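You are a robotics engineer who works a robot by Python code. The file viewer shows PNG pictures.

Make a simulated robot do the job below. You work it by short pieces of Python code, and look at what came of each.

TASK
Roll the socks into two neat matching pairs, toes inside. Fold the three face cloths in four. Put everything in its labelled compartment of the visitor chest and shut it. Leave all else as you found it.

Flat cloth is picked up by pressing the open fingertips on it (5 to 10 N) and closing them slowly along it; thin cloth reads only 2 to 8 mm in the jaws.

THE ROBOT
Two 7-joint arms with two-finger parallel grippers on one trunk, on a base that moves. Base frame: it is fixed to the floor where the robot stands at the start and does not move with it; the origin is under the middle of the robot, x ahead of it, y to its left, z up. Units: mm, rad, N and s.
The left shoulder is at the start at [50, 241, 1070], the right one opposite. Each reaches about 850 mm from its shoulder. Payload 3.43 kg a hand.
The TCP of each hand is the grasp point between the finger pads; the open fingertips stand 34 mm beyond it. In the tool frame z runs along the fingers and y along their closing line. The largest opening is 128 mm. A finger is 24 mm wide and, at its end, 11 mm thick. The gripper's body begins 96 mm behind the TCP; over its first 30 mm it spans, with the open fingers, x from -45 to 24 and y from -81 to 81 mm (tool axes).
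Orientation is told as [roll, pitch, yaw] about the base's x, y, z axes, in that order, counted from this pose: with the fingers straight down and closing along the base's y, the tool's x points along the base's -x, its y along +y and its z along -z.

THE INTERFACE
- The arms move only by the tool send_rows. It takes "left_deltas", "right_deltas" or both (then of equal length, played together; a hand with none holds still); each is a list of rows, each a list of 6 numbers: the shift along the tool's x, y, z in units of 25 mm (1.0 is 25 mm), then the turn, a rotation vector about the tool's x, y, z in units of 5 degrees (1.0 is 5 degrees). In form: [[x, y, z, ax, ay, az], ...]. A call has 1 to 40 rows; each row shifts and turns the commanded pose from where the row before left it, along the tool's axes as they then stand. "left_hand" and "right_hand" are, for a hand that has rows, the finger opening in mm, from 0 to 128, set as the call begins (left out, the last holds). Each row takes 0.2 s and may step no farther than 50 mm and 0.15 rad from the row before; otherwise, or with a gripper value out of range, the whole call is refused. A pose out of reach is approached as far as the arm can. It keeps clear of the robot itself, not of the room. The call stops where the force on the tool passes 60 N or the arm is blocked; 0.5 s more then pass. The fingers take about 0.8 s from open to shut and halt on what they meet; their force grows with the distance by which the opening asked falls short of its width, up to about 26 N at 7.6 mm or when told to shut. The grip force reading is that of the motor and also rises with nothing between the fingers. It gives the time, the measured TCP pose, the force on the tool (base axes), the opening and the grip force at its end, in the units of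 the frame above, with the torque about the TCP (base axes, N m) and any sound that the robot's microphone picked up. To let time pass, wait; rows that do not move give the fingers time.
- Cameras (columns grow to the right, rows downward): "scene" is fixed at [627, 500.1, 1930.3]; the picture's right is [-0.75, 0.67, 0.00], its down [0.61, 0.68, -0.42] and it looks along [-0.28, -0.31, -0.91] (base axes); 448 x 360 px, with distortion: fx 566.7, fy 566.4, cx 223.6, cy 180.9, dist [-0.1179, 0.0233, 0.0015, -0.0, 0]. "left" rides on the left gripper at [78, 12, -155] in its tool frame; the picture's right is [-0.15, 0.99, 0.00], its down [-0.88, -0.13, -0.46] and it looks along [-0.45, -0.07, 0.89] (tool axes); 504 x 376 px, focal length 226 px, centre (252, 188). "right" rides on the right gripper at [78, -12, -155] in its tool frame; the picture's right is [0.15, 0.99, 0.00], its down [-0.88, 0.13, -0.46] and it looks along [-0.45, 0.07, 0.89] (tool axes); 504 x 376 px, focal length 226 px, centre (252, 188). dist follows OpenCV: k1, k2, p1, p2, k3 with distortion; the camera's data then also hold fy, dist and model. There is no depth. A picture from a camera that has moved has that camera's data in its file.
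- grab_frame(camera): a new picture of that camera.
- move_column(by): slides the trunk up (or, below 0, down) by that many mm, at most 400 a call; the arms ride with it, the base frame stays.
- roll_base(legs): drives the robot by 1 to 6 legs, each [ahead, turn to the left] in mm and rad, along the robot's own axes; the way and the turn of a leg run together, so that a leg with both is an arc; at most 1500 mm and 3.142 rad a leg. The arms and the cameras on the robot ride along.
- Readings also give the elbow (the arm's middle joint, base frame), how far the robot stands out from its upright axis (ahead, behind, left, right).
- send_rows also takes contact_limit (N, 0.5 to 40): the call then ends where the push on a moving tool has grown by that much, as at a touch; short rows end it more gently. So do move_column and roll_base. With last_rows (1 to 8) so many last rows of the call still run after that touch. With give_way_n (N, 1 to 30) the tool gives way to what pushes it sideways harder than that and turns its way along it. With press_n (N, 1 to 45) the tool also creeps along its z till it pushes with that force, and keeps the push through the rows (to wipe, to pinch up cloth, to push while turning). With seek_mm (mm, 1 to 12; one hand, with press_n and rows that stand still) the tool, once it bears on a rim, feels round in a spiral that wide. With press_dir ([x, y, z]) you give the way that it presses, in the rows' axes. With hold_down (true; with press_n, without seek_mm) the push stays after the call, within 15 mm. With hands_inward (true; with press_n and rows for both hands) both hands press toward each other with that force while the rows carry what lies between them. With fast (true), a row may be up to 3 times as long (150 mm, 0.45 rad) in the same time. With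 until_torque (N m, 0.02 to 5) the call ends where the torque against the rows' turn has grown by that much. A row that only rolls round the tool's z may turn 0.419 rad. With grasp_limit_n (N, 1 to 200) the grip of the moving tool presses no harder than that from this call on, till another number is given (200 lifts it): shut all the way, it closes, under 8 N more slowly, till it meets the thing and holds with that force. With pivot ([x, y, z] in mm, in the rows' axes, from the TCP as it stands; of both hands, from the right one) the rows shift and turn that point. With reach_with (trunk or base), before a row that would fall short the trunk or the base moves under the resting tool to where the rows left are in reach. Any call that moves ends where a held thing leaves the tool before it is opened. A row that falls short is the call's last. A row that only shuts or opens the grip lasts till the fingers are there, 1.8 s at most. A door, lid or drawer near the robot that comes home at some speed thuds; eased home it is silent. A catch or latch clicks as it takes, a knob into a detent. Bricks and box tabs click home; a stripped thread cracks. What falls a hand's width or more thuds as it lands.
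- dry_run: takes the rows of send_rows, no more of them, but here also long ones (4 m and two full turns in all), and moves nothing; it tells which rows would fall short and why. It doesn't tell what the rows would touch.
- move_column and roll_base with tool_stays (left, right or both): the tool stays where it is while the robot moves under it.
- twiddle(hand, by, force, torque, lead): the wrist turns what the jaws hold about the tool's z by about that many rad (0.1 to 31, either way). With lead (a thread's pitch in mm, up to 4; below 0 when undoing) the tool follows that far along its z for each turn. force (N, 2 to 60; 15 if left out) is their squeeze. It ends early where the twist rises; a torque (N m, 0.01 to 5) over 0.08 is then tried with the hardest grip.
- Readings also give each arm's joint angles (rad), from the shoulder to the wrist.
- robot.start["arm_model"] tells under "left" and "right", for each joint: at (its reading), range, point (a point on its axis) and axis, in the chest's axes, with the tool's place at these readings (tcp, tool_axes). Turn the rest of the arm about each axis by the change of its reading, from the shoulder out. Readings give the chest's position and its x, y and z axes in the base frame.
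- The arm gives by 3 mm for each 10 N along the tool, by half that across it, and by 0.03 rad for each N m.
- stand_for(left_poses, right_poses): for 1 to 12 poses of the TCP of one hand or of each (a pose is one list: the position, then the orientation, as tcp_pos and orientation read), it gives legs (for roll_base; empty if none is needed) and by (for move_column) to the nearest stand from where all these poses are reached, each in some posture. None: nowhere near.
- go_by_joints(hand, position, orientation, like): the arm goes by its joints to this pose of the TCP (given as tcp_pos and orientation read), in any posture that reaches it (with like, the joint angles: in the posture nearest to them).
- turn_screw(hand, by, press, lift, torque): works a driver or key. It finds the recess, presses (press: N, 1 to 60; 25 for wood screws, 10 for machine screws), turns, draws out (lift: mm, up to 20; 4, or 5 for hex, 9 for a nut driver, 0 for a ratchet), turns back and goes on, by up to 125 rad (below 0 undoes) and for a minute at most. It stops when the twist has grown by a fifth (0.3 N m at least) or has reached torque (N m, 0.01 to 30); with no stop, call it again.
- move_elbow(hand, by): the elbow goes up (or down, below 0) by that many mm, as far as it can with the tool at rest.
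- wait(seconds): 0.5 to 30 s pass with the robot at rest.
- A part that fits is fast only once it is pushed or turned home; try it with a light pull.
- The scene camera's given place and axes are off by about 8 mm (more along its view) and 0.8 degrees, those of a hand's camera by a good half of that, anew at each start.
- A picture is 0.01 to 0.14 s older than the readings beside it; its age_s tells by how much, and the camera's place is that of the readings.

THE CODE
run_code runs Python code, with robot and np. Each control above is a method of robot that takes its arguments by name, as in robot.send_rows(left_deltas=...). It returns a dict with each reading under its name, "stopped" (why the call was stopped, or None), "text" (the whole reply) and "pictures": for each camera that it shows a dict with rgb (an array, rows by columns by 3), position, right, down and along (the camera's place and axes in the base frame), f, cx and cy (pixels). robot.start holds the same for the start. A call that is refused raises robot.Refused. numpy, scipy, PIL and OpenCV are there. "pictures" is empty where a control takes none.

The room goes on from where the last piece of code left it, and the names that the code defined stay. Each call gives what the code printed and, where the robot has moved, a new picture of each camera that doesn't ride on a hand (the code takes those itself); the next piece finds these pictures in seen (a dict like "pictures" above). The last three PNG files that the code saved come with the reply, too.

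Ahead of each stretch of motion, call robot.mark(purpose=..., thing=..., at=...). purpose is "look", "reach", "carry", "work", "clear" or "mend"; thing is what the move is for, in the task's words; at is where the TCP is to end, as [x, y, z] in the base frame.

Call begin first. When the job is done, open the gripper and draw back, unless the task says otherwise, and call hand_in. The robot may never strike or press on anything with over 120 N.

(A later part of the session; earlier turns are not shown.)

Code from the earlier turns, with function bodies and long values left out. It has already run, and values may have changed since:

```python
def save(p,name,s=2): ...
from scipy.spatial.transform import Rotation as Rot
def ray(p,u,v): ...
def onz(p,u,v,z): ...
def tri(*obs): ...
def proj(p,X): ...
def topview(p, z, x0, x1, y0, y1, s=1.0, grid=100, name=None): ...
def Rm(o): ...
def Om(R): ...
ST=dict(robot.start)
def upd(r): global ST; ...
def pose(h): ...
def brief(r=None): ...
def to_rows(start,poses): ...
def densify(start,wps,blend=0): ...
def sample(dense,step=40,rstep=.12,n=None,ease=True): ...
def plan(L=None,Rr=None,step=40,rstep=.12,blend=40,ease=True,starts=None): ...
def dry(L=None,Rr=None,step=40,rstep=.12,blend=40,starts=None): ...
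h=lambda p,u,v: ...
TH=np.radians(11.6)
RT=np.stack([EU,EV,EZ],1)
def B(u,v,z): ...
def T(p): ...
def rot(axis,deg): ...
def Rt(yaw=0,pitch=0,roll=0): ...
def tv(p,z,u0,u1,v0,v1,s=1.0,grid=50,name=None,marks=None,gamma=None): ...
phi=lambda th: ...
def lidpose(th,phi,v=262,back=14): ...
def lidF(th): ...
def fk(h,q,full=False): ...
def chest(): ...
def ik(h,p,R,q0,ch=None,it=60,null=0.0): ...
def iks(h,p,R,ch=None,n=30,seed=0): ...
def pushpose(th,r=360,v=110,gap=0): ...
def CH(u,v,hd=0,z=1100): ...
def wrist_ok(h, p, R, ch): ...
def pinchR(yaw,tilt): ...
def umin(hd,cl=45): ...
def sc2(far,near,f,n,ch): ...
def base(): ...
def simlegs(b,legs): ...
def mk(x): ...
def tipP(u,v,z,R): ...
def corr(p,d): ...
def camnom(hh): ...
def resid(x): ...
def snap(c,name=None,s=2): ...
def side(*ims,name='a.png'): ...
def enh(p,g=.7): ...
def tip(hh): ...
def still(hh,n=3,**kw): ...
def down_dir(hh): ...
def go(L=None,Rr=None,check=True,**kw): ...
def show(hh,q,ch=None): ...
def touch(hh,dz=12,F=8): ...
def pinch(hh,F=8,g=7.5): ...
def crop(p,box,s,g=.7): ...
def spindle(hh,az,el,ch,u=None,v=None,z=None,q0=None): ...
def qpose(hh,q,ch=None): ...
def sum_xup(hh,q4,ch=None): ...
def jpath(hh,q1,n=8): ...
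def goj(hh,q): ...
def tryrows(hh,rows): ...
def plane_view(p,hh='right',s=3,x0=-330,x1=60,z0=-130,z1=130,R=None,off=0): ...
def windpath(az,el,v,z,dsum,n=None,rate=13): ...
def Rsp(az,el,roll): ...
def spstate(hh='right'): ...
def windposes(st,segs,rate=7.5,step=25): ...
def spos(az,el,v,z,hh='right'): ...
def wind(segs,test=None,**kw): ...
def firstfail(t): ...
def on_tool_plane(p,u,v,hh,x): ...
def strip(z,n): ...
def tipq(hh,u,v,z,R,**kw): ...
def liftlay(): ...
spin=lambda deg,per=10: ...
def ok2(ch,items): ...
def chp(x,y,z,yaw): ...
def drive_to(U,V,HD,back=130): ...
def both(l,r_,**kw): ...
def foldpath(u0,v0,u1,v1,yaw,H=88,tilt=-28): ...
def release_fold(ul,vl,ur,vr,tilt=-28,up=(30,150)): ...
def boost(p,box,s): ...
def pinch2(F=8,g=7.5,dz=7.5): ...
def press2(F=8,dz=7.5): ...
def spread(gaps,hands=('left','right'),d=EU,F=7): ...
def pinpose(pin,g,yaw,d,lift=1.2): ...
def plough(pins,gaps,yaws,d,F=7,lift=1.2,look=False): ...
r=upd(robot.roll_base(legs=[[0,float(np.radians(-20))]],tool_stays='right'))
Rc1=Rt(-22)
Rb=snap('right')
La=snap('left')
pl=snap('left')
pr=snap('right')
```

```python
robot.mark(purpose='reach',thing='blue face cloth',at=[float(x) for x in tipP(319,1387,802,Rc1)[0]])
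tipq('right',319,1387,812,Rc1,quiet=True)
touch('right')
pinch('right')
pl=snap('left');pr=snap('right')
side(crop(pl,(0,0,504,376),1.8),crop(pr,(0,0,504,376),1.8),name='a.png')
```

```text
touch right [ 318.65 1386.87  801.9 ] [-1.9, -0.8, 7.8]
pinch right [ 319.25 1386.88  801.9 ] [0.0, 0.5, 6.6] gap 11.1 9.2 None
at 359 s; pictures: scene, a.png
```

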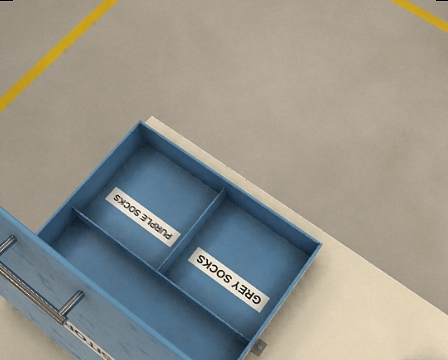

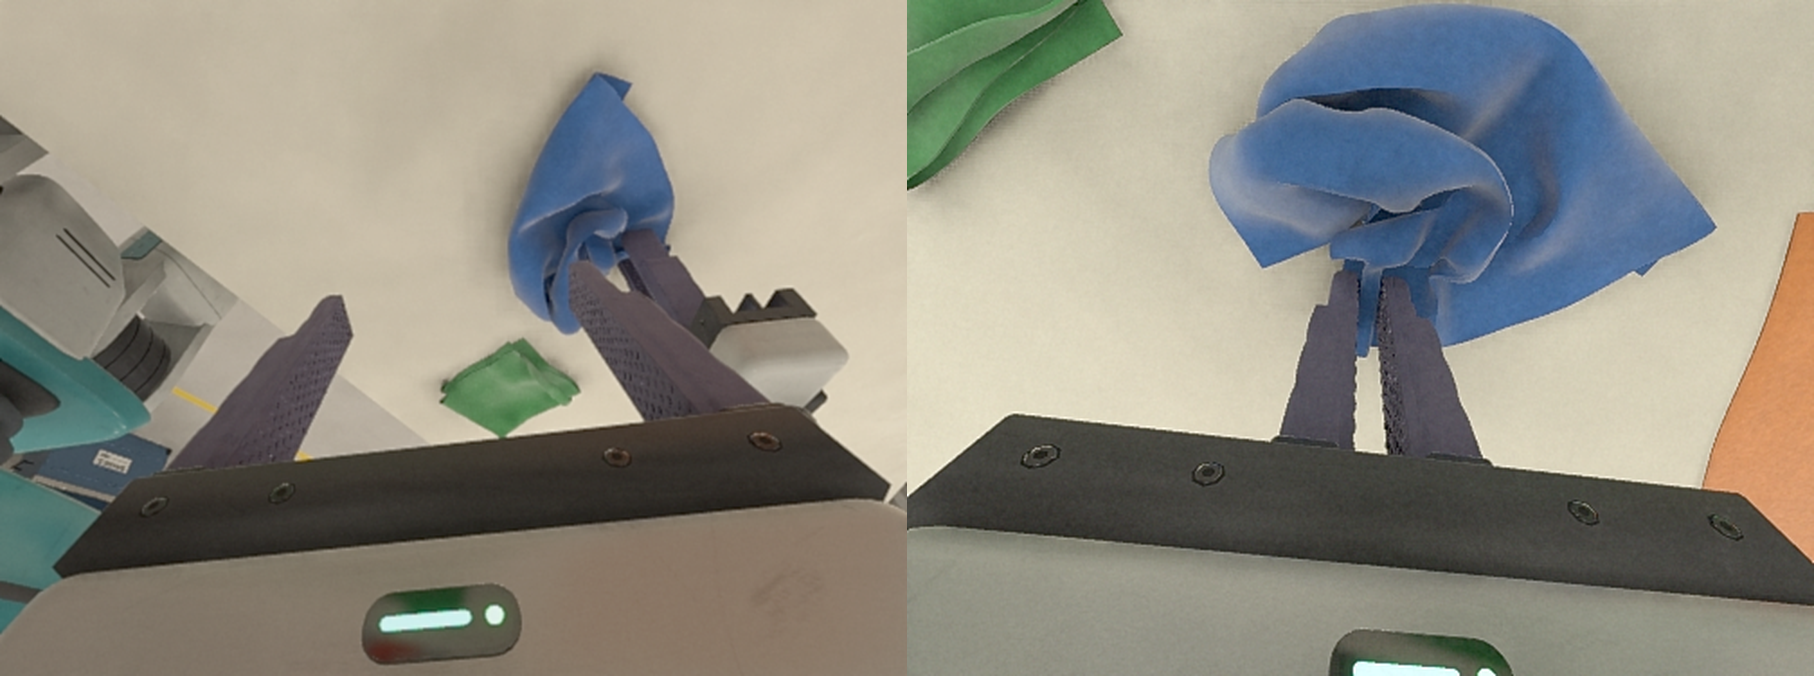

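```python
side(crop(pr,(160,40,400,240),4.5),crop(pl,(270,70,420,200),5),name='a.png')
```

```text
at 359 s; pictures: a.png
```

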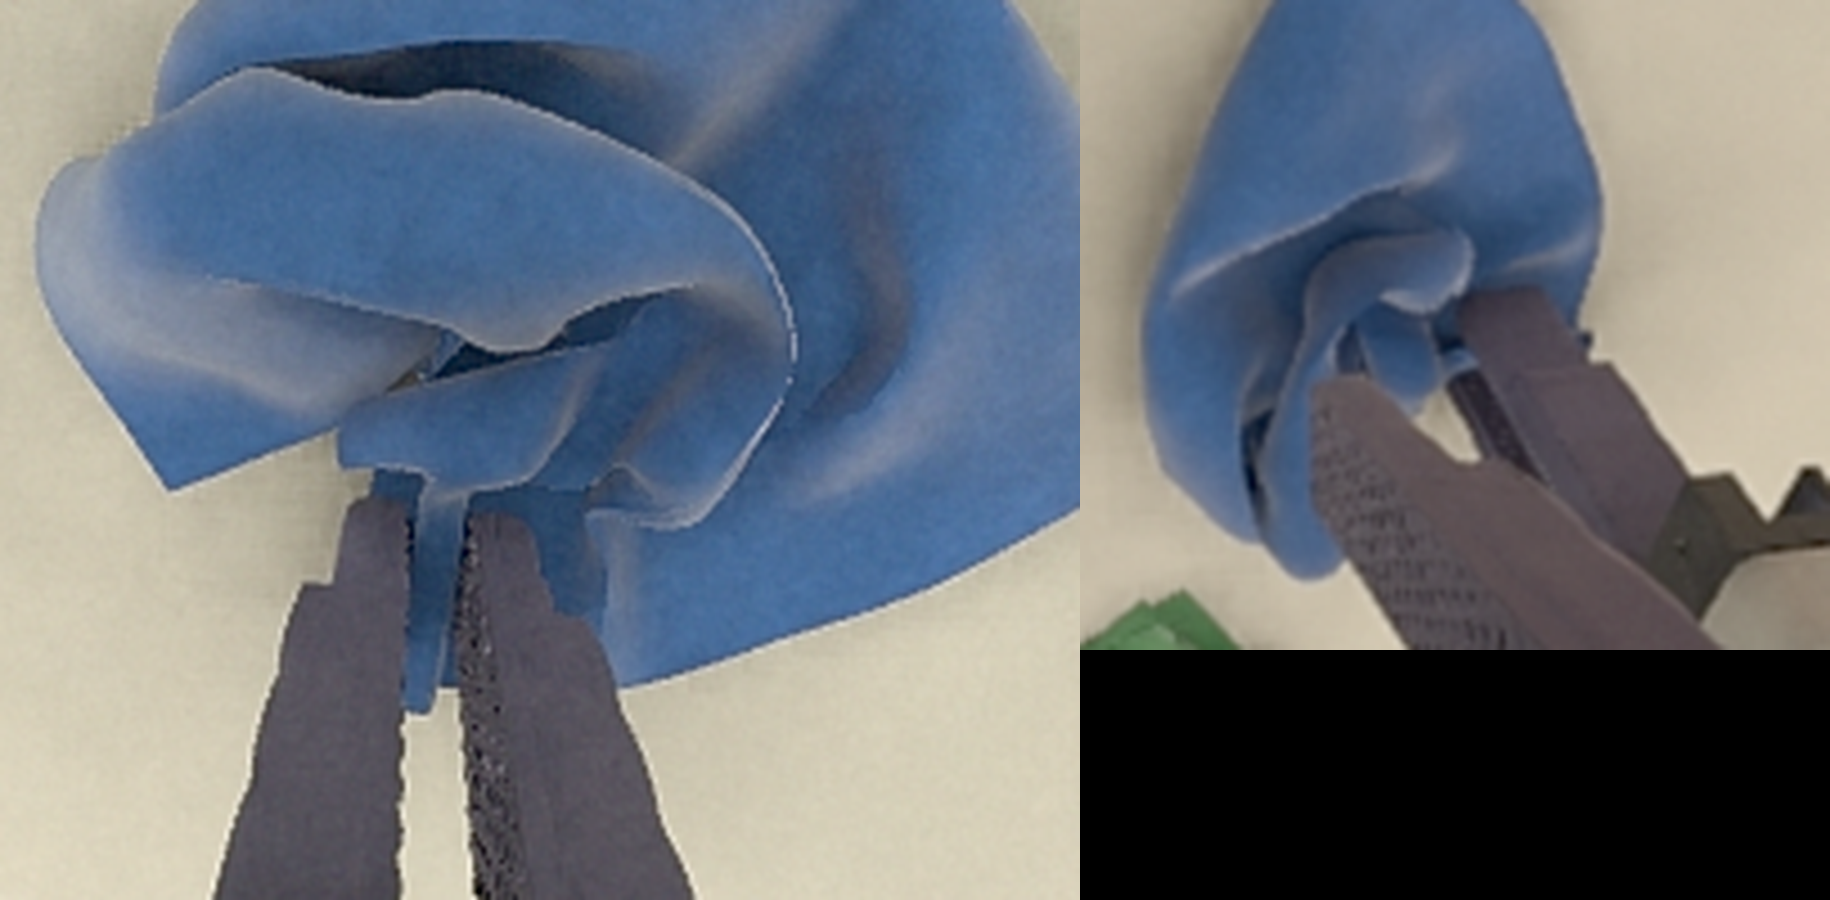

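```python
r=still('right',2,right_hand=0,grasp_limit_n=200);brief(r)
pr=snap('right')
side(crop(pr,(160,40,400,240),4.5),name='a.png')
```

```text
t 360.4 stopped None
  left [192.1, 1431.4, 962.0] [0.004, -0.382, -1.714] F [-0.2, -0.4, 1.0] gap 110.4 g 0.0
  right [325.8, 1312.9, 835.8] [-0.003, -0.005, -0.173] F [0.4, -0.6, 7.6] gap 9.6 g 26.0
   right joints allow a turn about the tool's z of: [2.269, -3.84]
at 360 s; pictures: scene, a.png
```

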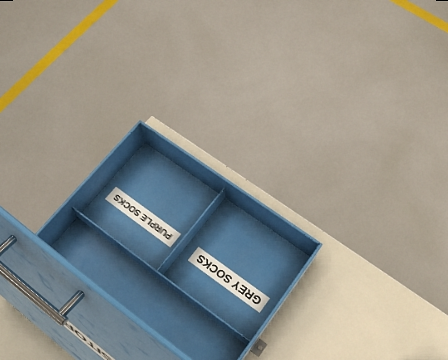

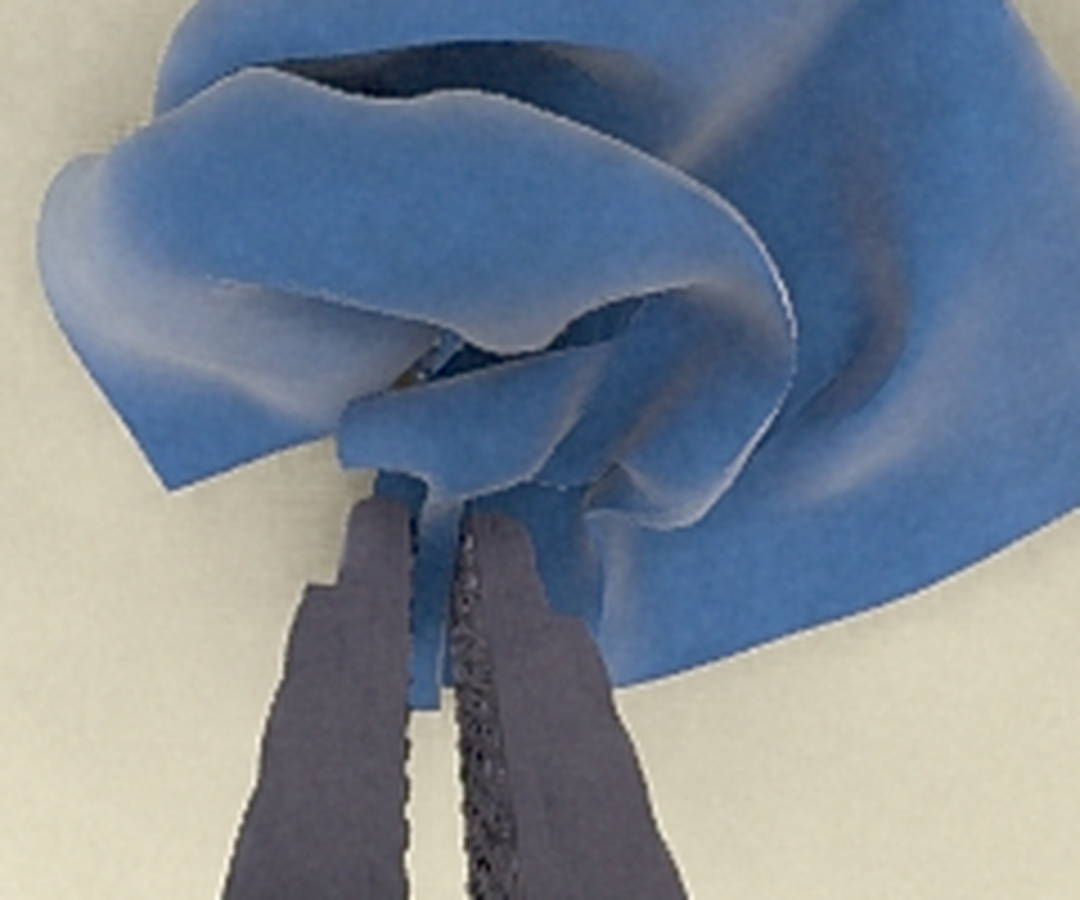

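```python
robot.mark(purpose='work',thing='blue face cloth',at=[float(x) for x in tipP(335,1360,865,Rc1)[0]])
r=go(Rr=[tipP(321,1385,825,Rc1),tipP(335,1360,865,Rc1)],step=18,blend=20)
pl=snap('left');pr=snap('right')
side(crop(pl,(200,20,504,300),3),crop(pr,(120,0,480,280),2.6),name='a.png')
```

```text
t 361.8 stopped None
  left [192.5, 1431.4, 961.8] [0.002, -0.382, -1.714] F [0.0, -0.6, 1.1] gap 110.4 g 0.0
  right [346.7, 1289.3, 896.5] [0.002, 0.005, -0.181] F [0.0, 1.2, 1.0] gap 9.6 g 26.0
   right joints allow a turn about the tool's z of: [2.269, -3.665]
at 362 s; pictures: scene, a.png
```

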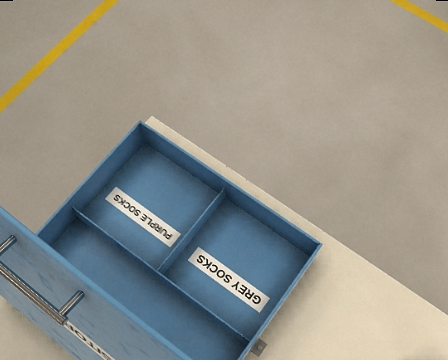

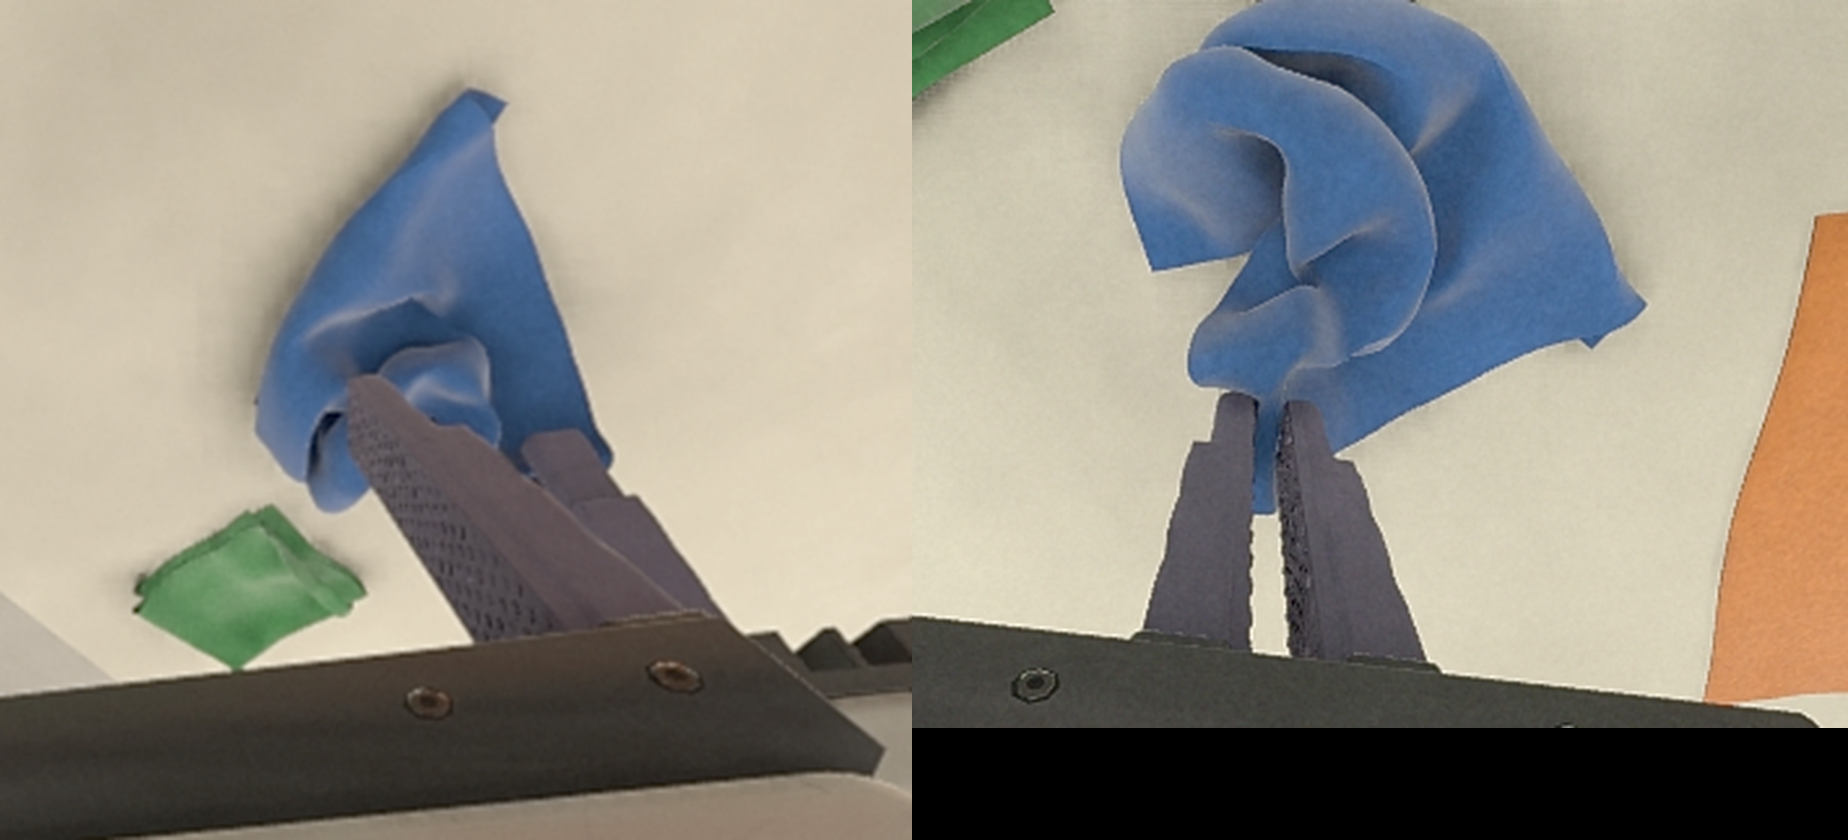

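```python
robot.mark(purpose='work',thing='blue face cloth',at=[float(x) for x in tipP(385,1270,860,Rc1)[0]])
try:
    r=go(Rr=[tipP(385,1270,860,Rc1)],step=22,blend=20)
except RuntimeError as e: print(e)
pl=snap('left');pr=snap('right')
side(crop(pl,(200,20,504,300),3),crop(pr,(120,0,504,280),2.4),name='a.png')
side(tv(pl,808,150,450,1200,1570,2.3,50),tv(pr,808,150,450,1200,1570,2.3,50),name='b.png')
```

```text
right hand would fall short: row 5, 6 (row 5: the arm is stretched; short by 18.0 mm and 0.0 rad; no clear posture reaches the last pose from here; it does with the base 100.0 mm ahead and 0.0 to the left; it does with the tool turned by [0.297, -0.436, 0.0] rad about the base axes; with reach_with the robot looks for a place from which the rows are in reach)
at 362 s; pictures: scene, a.png, b.png
```

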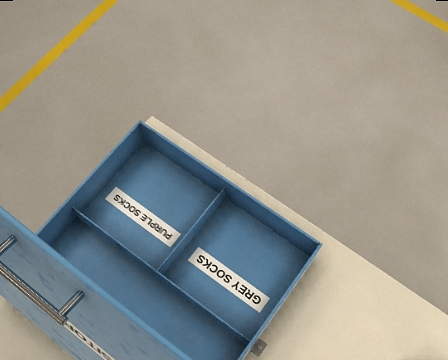

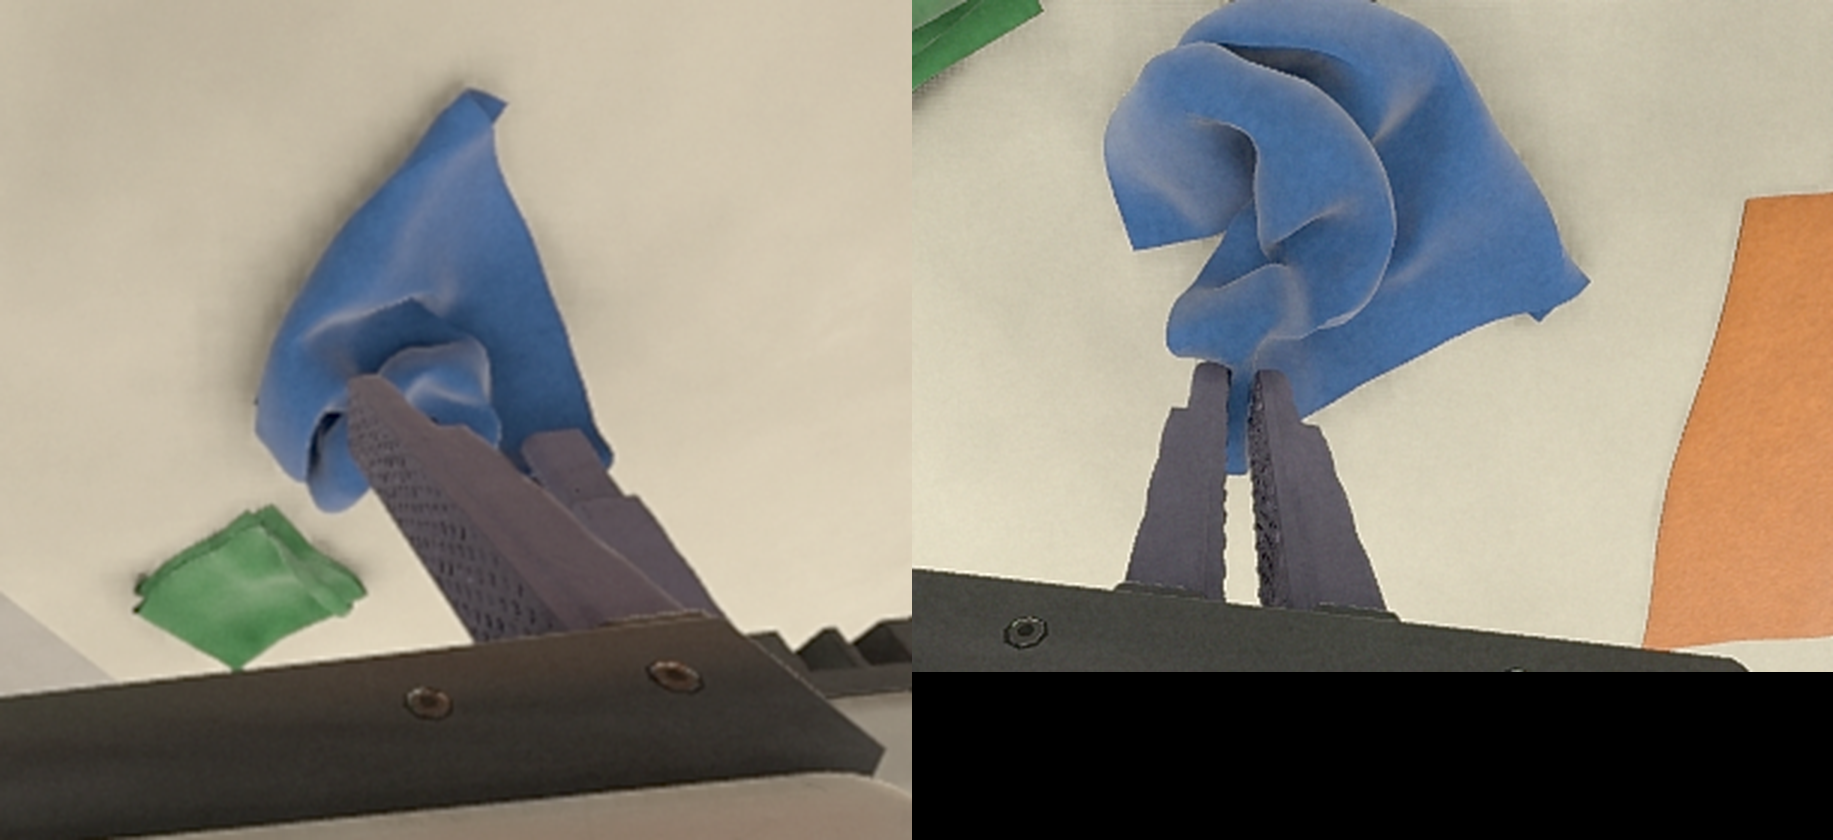

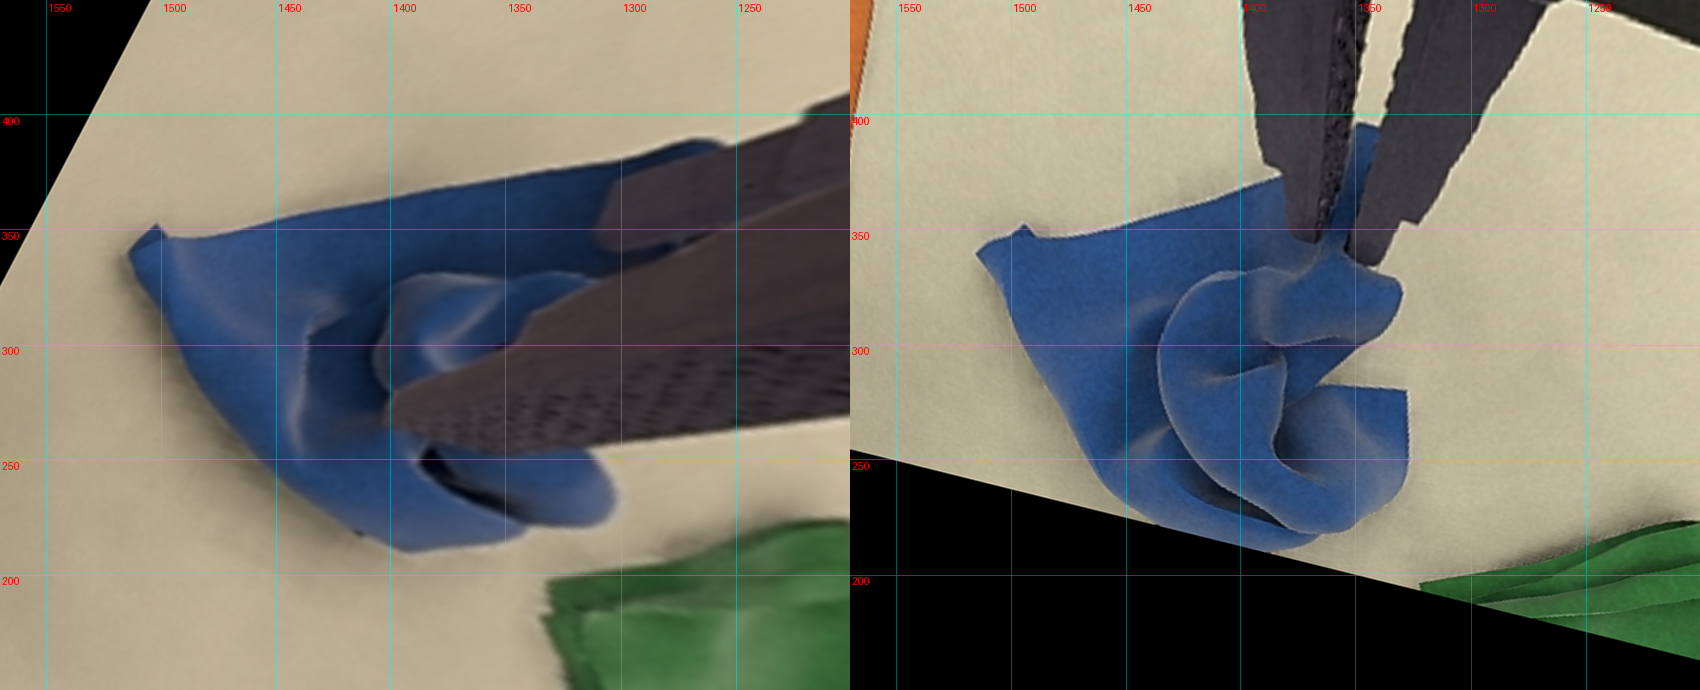

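```python
Rc2=Rt(-22,20)
robot.mark(purpose='work',thing='blue face cloth',at=[float(x) for x in tipP(372,1262,880,Rc2)[0]])
try:
    r=go(Rr=[tipP(372,1262,880,Rc2)],step=22,rstep=.08,blend=20)
except RuntimeError as e: print(e)
pl=snap('left');pr=snap('right')
side(crop(pl,(200,20,504,300),3),crop(pr,(120,0,504,280),2.4),name='a.png')
side(tv(pl,808,150,450,1200,1570,2.3,50),tv(pr,808,150,450,1200,1570,2.3,50),name='b.png')
```

```text
t 363.4 stopped None
  left [192.5, 1431.4, 961.8] [0.002, -0.382, -1.714] F [0.0, -0.5, 0.8] gap 110.4 g 0.1
  right [390.1, 1198.5, 911.6] [0.136, -0.323, -0.204] F [-0.3, 2.1, 0.9] gap 9.6 g 26.1
   right joints allow a turn about the tool's z of: [2.793, -3.84]
at 363 s; pictures: scene, a.png, b.png
```

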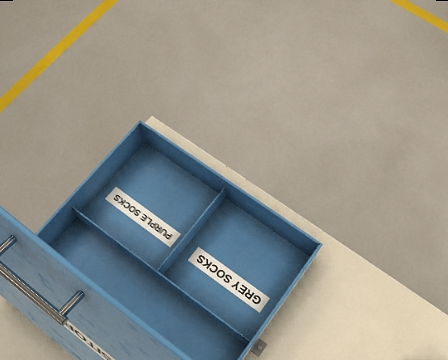

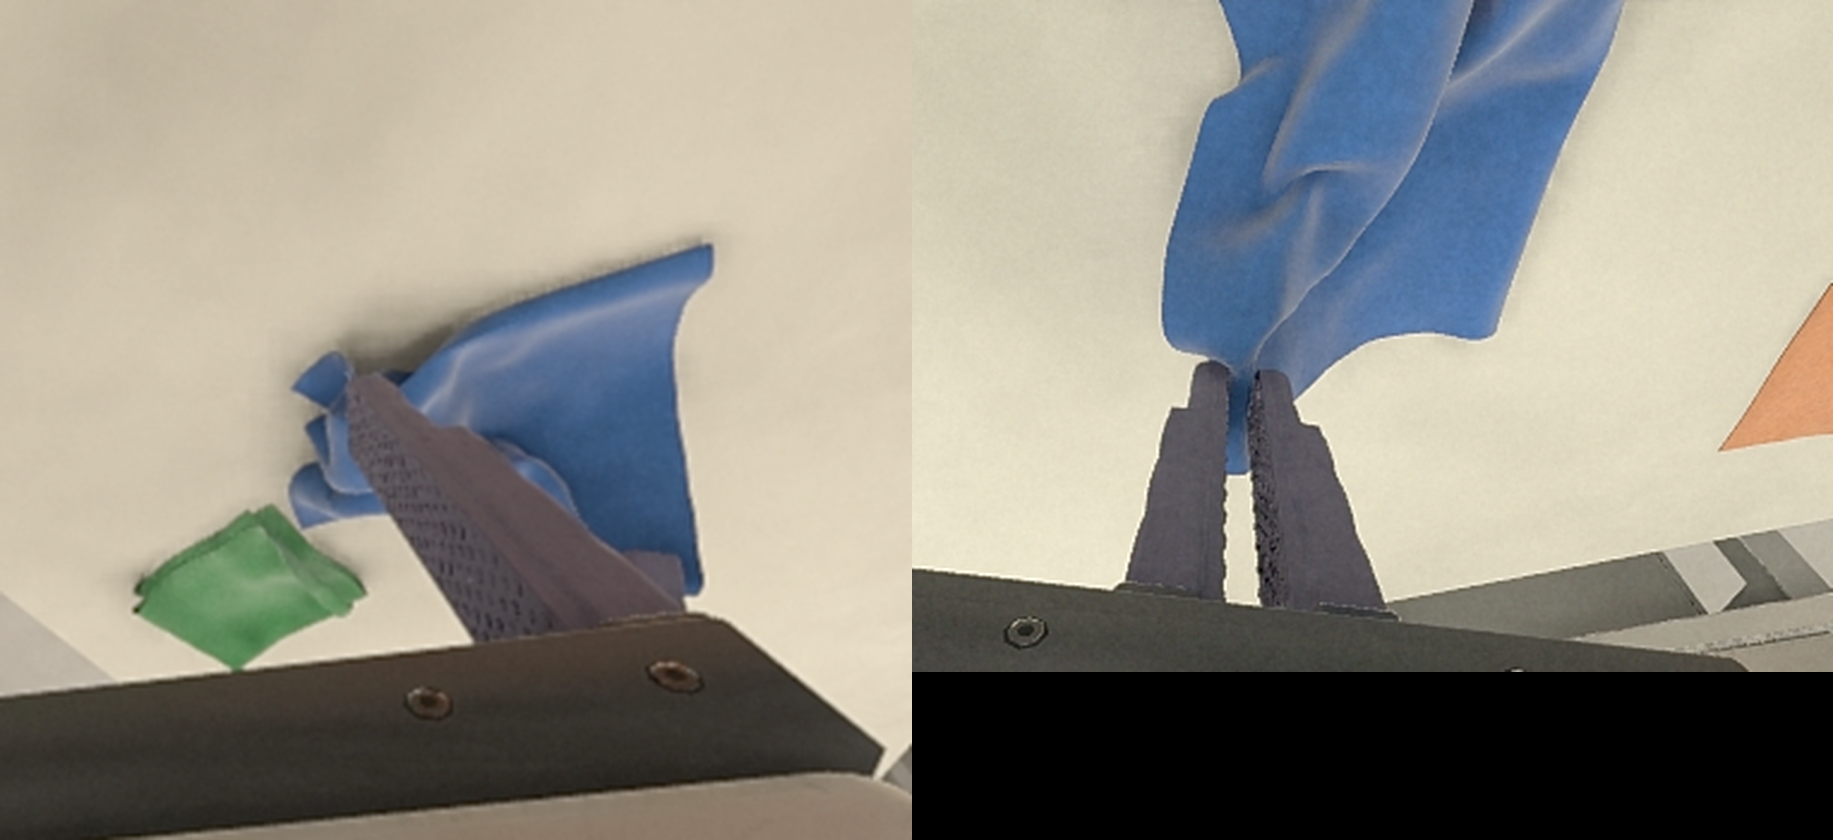

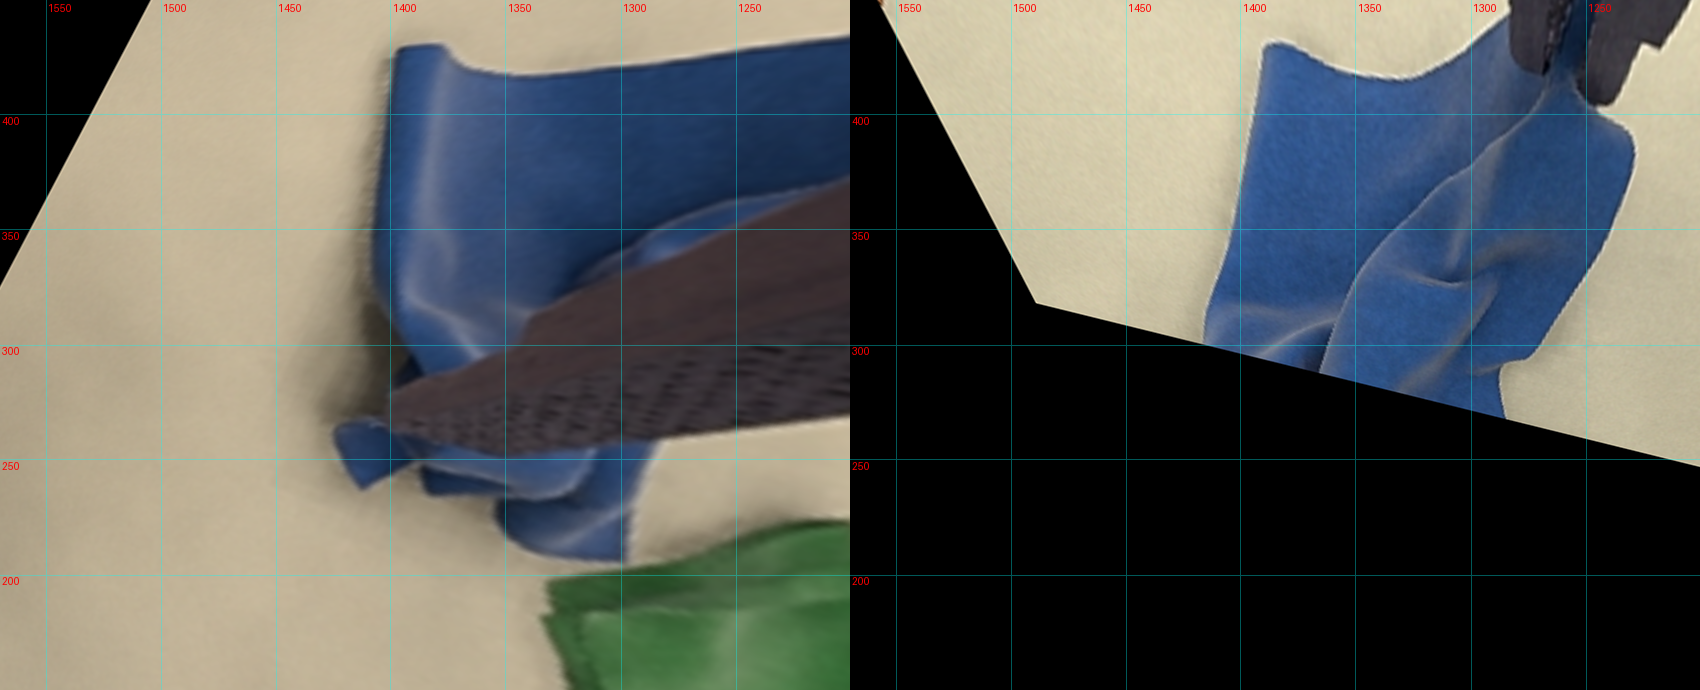

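```python
Rl=pinchR(-82,18)
for Rr_ in [Rt(-30,22,32),Rt(-40,22,32),Rt(-30,25,25)]:
    for tp in [(372,1262,880),(365,1255,870)]:
        print(tp);dry(L=[tipP(232,1335,875,Rl),tipP(238,1310,802,Rl)],Rr=[tipP(*tp,Rr_)])
print(robot.send_rows.__doc__)
print({k:ST[k] for k in ST if 'joint' in k or 'elbow' in k})
```

```text
(372, 1262, 880)
every row is in reach
(365, 1255, 870)
every row is in reach
(372, 1262, 880)
every row is in reach
(365, 1255, 870)
every row is in reach
(372, 1262, 880)
every row is in reach
(365, 1255, 870)
every row is in reach
None
{'left_joint angles': [1.682, 0.709, -1.796, 1.965, 1.728, -1.037, -0.37], 'left_elbow': [132.0, 1806.0, 1232.0], 'right_joint angles': [1.216, 0.403, -1.194, 1.199, 1.054, -1.335, 0.764], 'right_elbow': [49.0, 1036.0, 1114.0], "left joints allow a turn about the tool's z of": [2.618, -3.84], "right joints allow a turn about the tool's z of": [2.793, -3.84]}
at 364 s; pictures: scene
```

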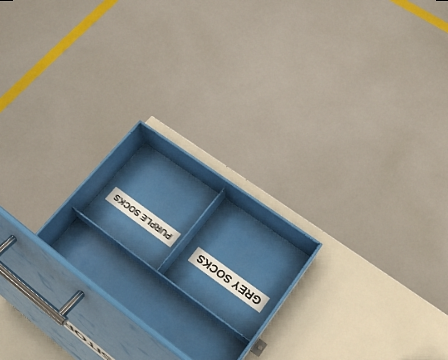

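```python
Rc3=Rt(-35,22,30)
robot.mark(purpose='reach',thing='blue face cloth',at=[float(x) for x in tipP(238,1310,802,Rl)[0]])
r=go(L=[tipP(222,1420,915,Rl),tipP(228,1335,870,Rl)],Rr=[tipP(372,1262,880,Rc3)],left_hand=47,step=35)
pl=snap('left');pr=snap('right')
side(crop(pl,(80,0,450,280),2.6),crop(pr,(120,0,504,280),2.2),name='a.png')
side(tv(pl,803,150,450,1200,1500,2.8,50),tv(pr,803,150,450,1200,1500,2.8,50),name='b.png')
```

```text
t 365.8 stopped None
  left [242.4, 1252.5, 901.9] [0.003, -0.314, -1.229] F [1.1, 1.3, 2.2] gap 47.4 g 0.1
  right [393.4, 1182.9, 907.2] [0.637, 0.016, -0.508] F [0.5, 1.9, 1.0] gap 9.3 g 26.0
   left joints allow a turn about the tool's z of: [3.142, -2.793] | right joints allow a turn about the tool's z of: [2.269, -3.491]
at 366 s; pictures: scene, a.png, b.png
```

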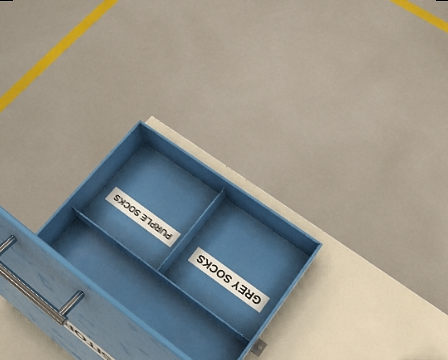

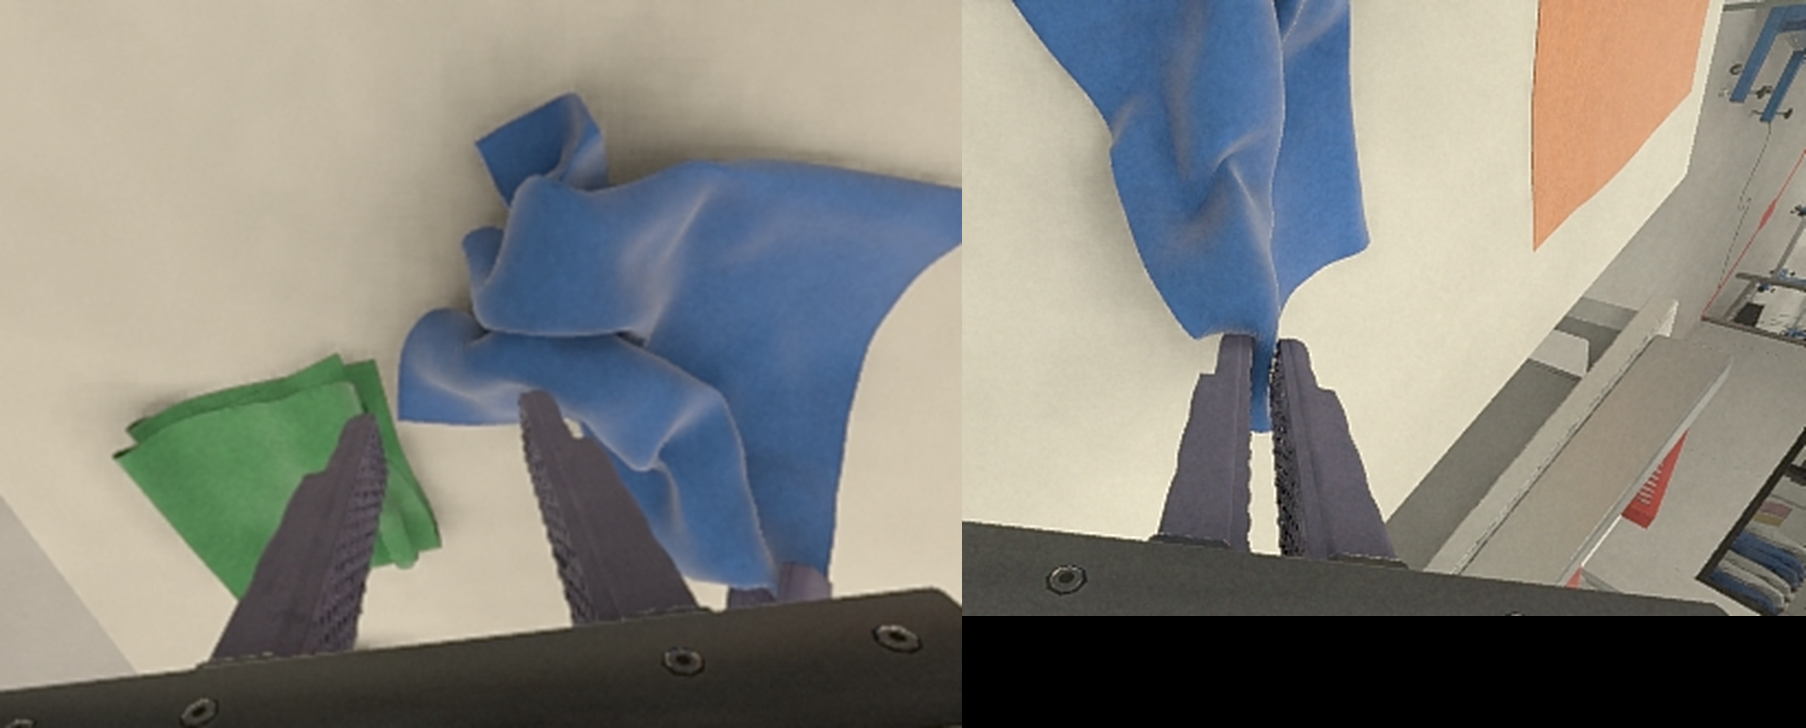

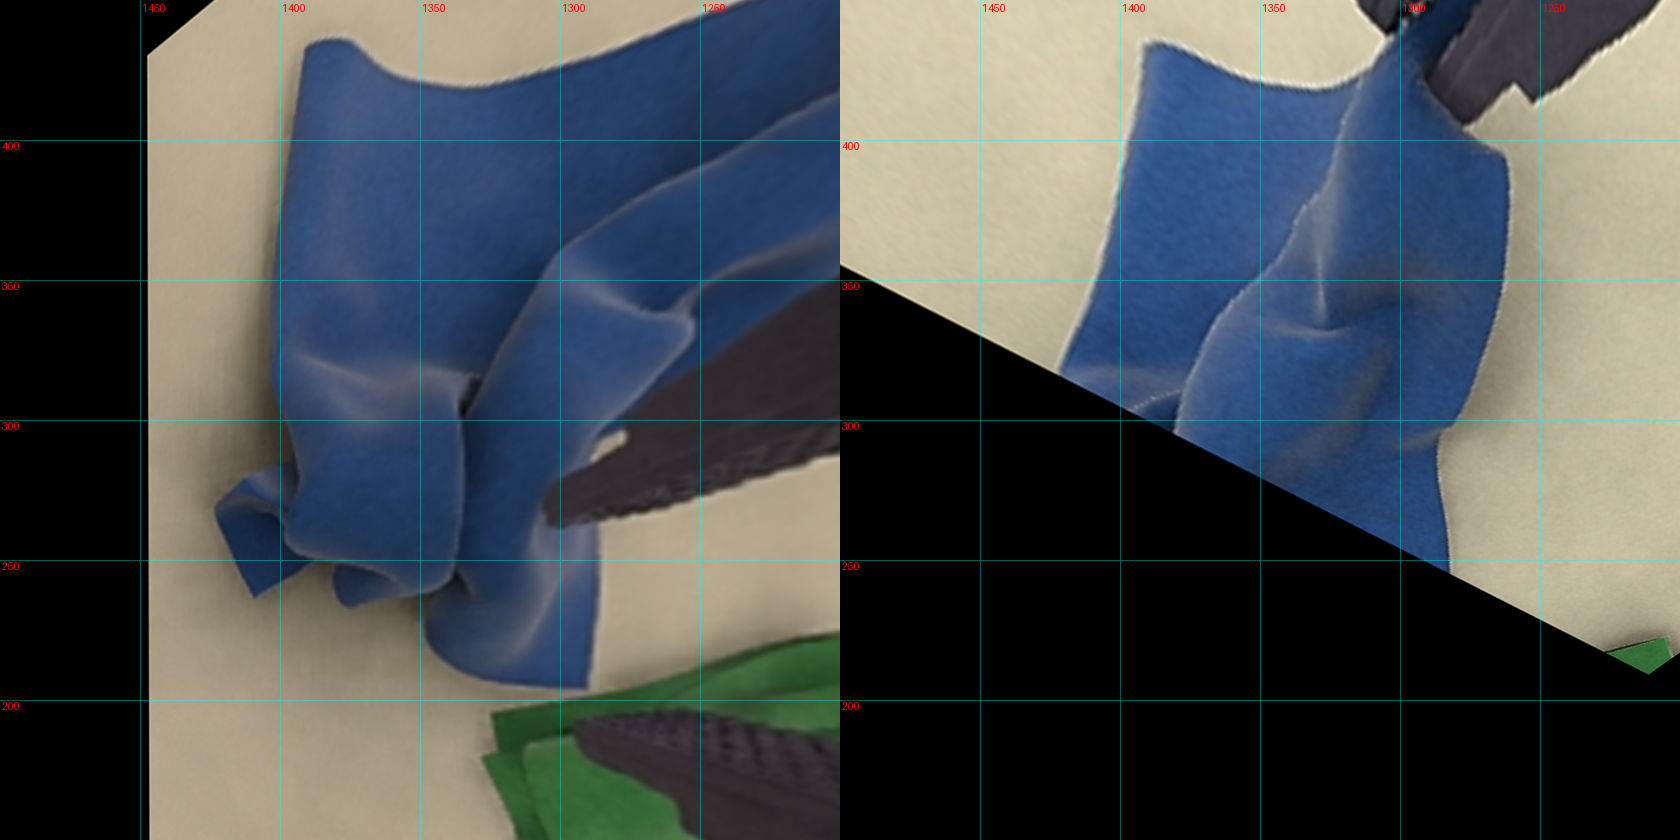

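```python
Rl=pinchR(-84,12)
r=go(L=[tipP(241,1305,840,Rl),tipP(243,1296,814,Rl)],step=22,blend=20,quiet=True)
touch('left')
pl=snap('left');side(crop(pl,(120,0,420,240),3),name='b.png')
pinch('left')
pl=snap('left');pr=snap('right')
side(crop(pl,(120,0,420,240),3),crop(pr,(120,0,504,280),2.2),name='a.png')
```

```text
touch left [ 243.47 1296.71  803.55] [1.4, 0.7, 6.7]
pinch left [ 243.64 1295.74  804.47] [1.0, 0.0, 7.7] gap 5.7 8.2 None
at 373 s; pictures: scene, b.png, a.png
```

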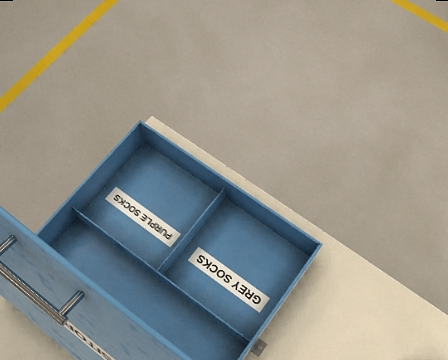

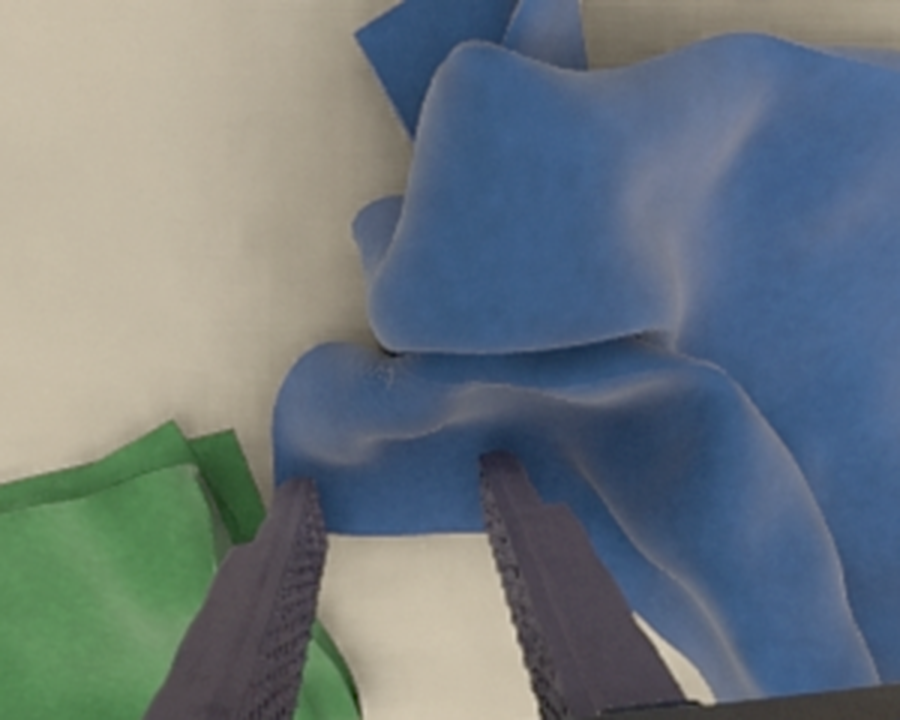

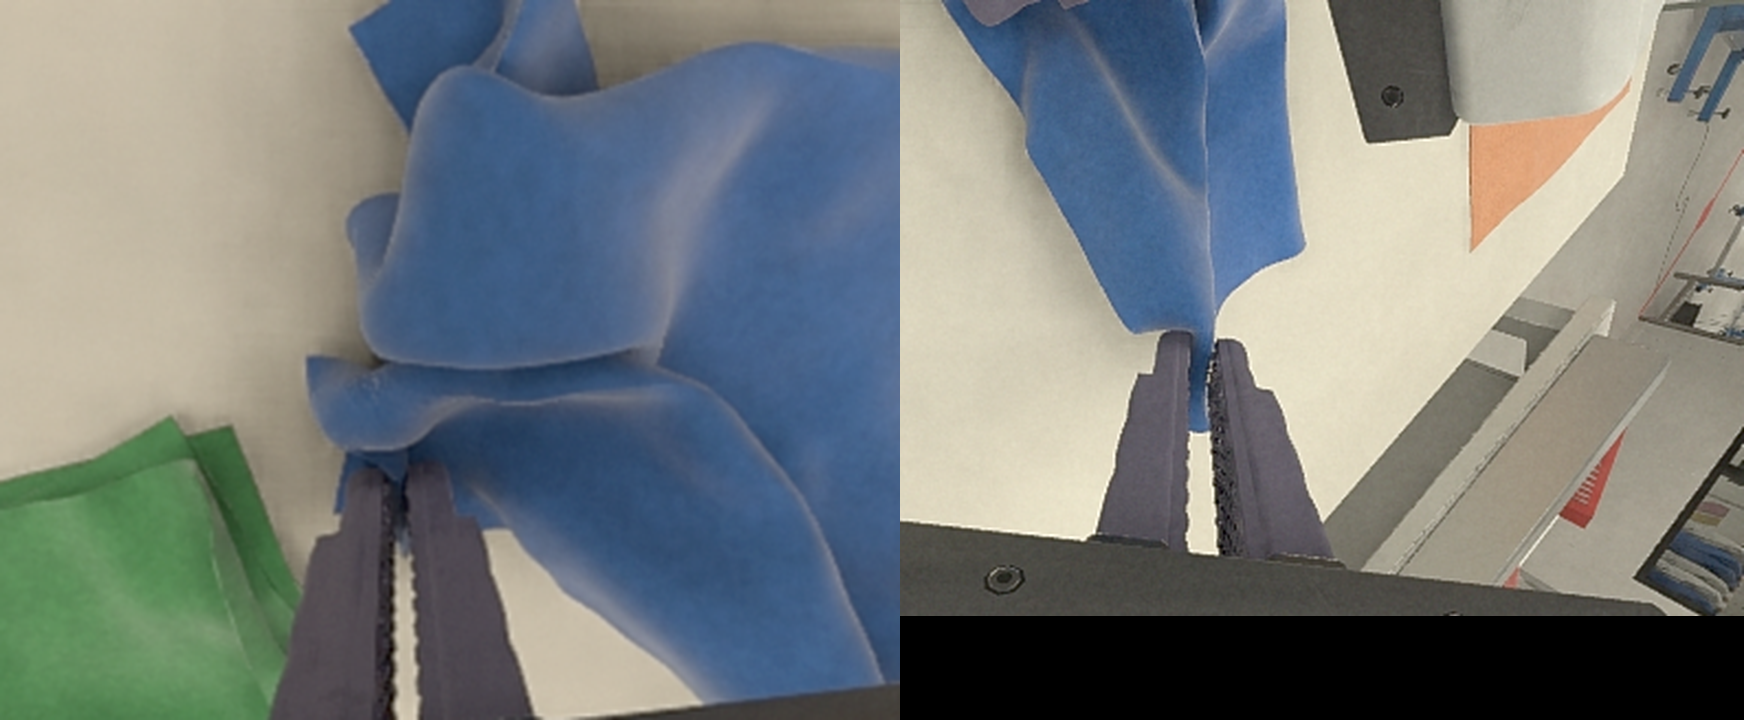

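```python
b0=base();FA=np.array([np.cos(np.radians(b0[2])),np.sin(np.radians(b0[2]))]);FB=np.array([-FA[1],FA[0]])
def AB(a,b,z): q=b0[:2]+a*FA+b*FB;return (q[0],q[1],z)
def toAB(t): d=np.array(t[:2])-b0[:2];return np.array([d@FA,d@FB,t[2]])
hd=b0[2]
def RL(az,t=0): return rot([-np.sin(np.radians(az)+TH),np.cos(np.radians(az)+TH),0],t)@Rt(az-270)   # left: closing along the hem, leaning outward by t
def RR(az,t=20): return pinchR(az-180,-t)
print(RT.T@RL(70,10)[:,2],RT.T@RR(70)[:,2])
Lw=[(240,1335,890,pinchR(-105,12)),(240,1448,1010,RL(120,6)),(207,1535,1090,RL(88,6)),(*AB(305,105,1095),RL(70,6))]
Rw=[(372,1268,925,Rt(-45,22,26)),(322,1306,995,Rt(-68,8,22)),(200,1368,1065,RR(88)),(*AB(305,-62,1068),RR(70))]
for l,r_ in zip(Lw,Rw): print(np.linalg.norm(np.array(l[:3])-r_[:3]))
dry(L=[tipP(*x) for x in Lw],Rr=[tipP(*x) for x in Rw],step=30)
a=plan([tipP(*x) for x in Lw],[tipP(*x) for x in Rw],step=30)
def simrows(h,rows):
    p,R=pose(h);o=[]
    for r in rows:
        p=p+R@(np.array(r[:3])*25);R=R@Rot.from_rotvec(np.radians(np.array(r[3:])*5)).as_matrix();o.append(T(p+R[:,2]*34))
    return np.array(o)
sl,sr=simrows('left',a['left_deltas']),simrows('right',a['right_deltas'])
print(np.c_[sl,sr,np.linalg.norm(sl-sr,axis=1)].round())
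```

```text
[-0.06 -0.16 -0.98] [ 0.12  0.32 -0.94]
152.11180098861496
164.66025628548013
169.00591705617884
169.1685549976709
every row is in reach
[[ 243. 1302.  818.  372. 1264.  892.  154.]
 [ 242. 1314.  845.  370. 1268.  916.  154.]
 [ 241. 1327.  872.  363. 1275.  936.  148.]
 [ 240. 1341.  895.  353. 1283.  952.  139.]
 [ 240. 1358.  914.  341. 1291.  968.  133.]
 [ 240. 1374.  931.  330. 1300.  983.  128.]
 [ 240. 1391.  949.  312. 1310.  999.  119.]
 [ 240. 1407.  966.  293. 1321. 1012.  111.]
 [ 240. 1424.  984.  272. 1331. 1023.  106.]
 [ 239. 1440. 1001.  252. 1342. 1035.  105.]
 [ 236. 1458. 1019.  231. 1352. 1047.  109.]
 [ 229. 1476. 1036.  210. 1363. 1057.  116.]
 [ 222. 1494. 1053.  189. 1375. 1063.  124.]
 [ 215. 1513. 1070.  167. 1388. 1066.  134.]
 [ 205. 1532. 1084.  146. 1400. 1066.  146.]
 [ 185. 1553. 1091.  125. 1413. 1067.  155.]
 [ 162. 1573. 1093.  103. 1426. 1067.  160.]
 [ 140. 1592. 1094.   82. 1438. 1068.  166.]
 [ 128. 1602. 1095.   71. 1445. 1068.  169.]]
at 373 s; pictures: scene
```

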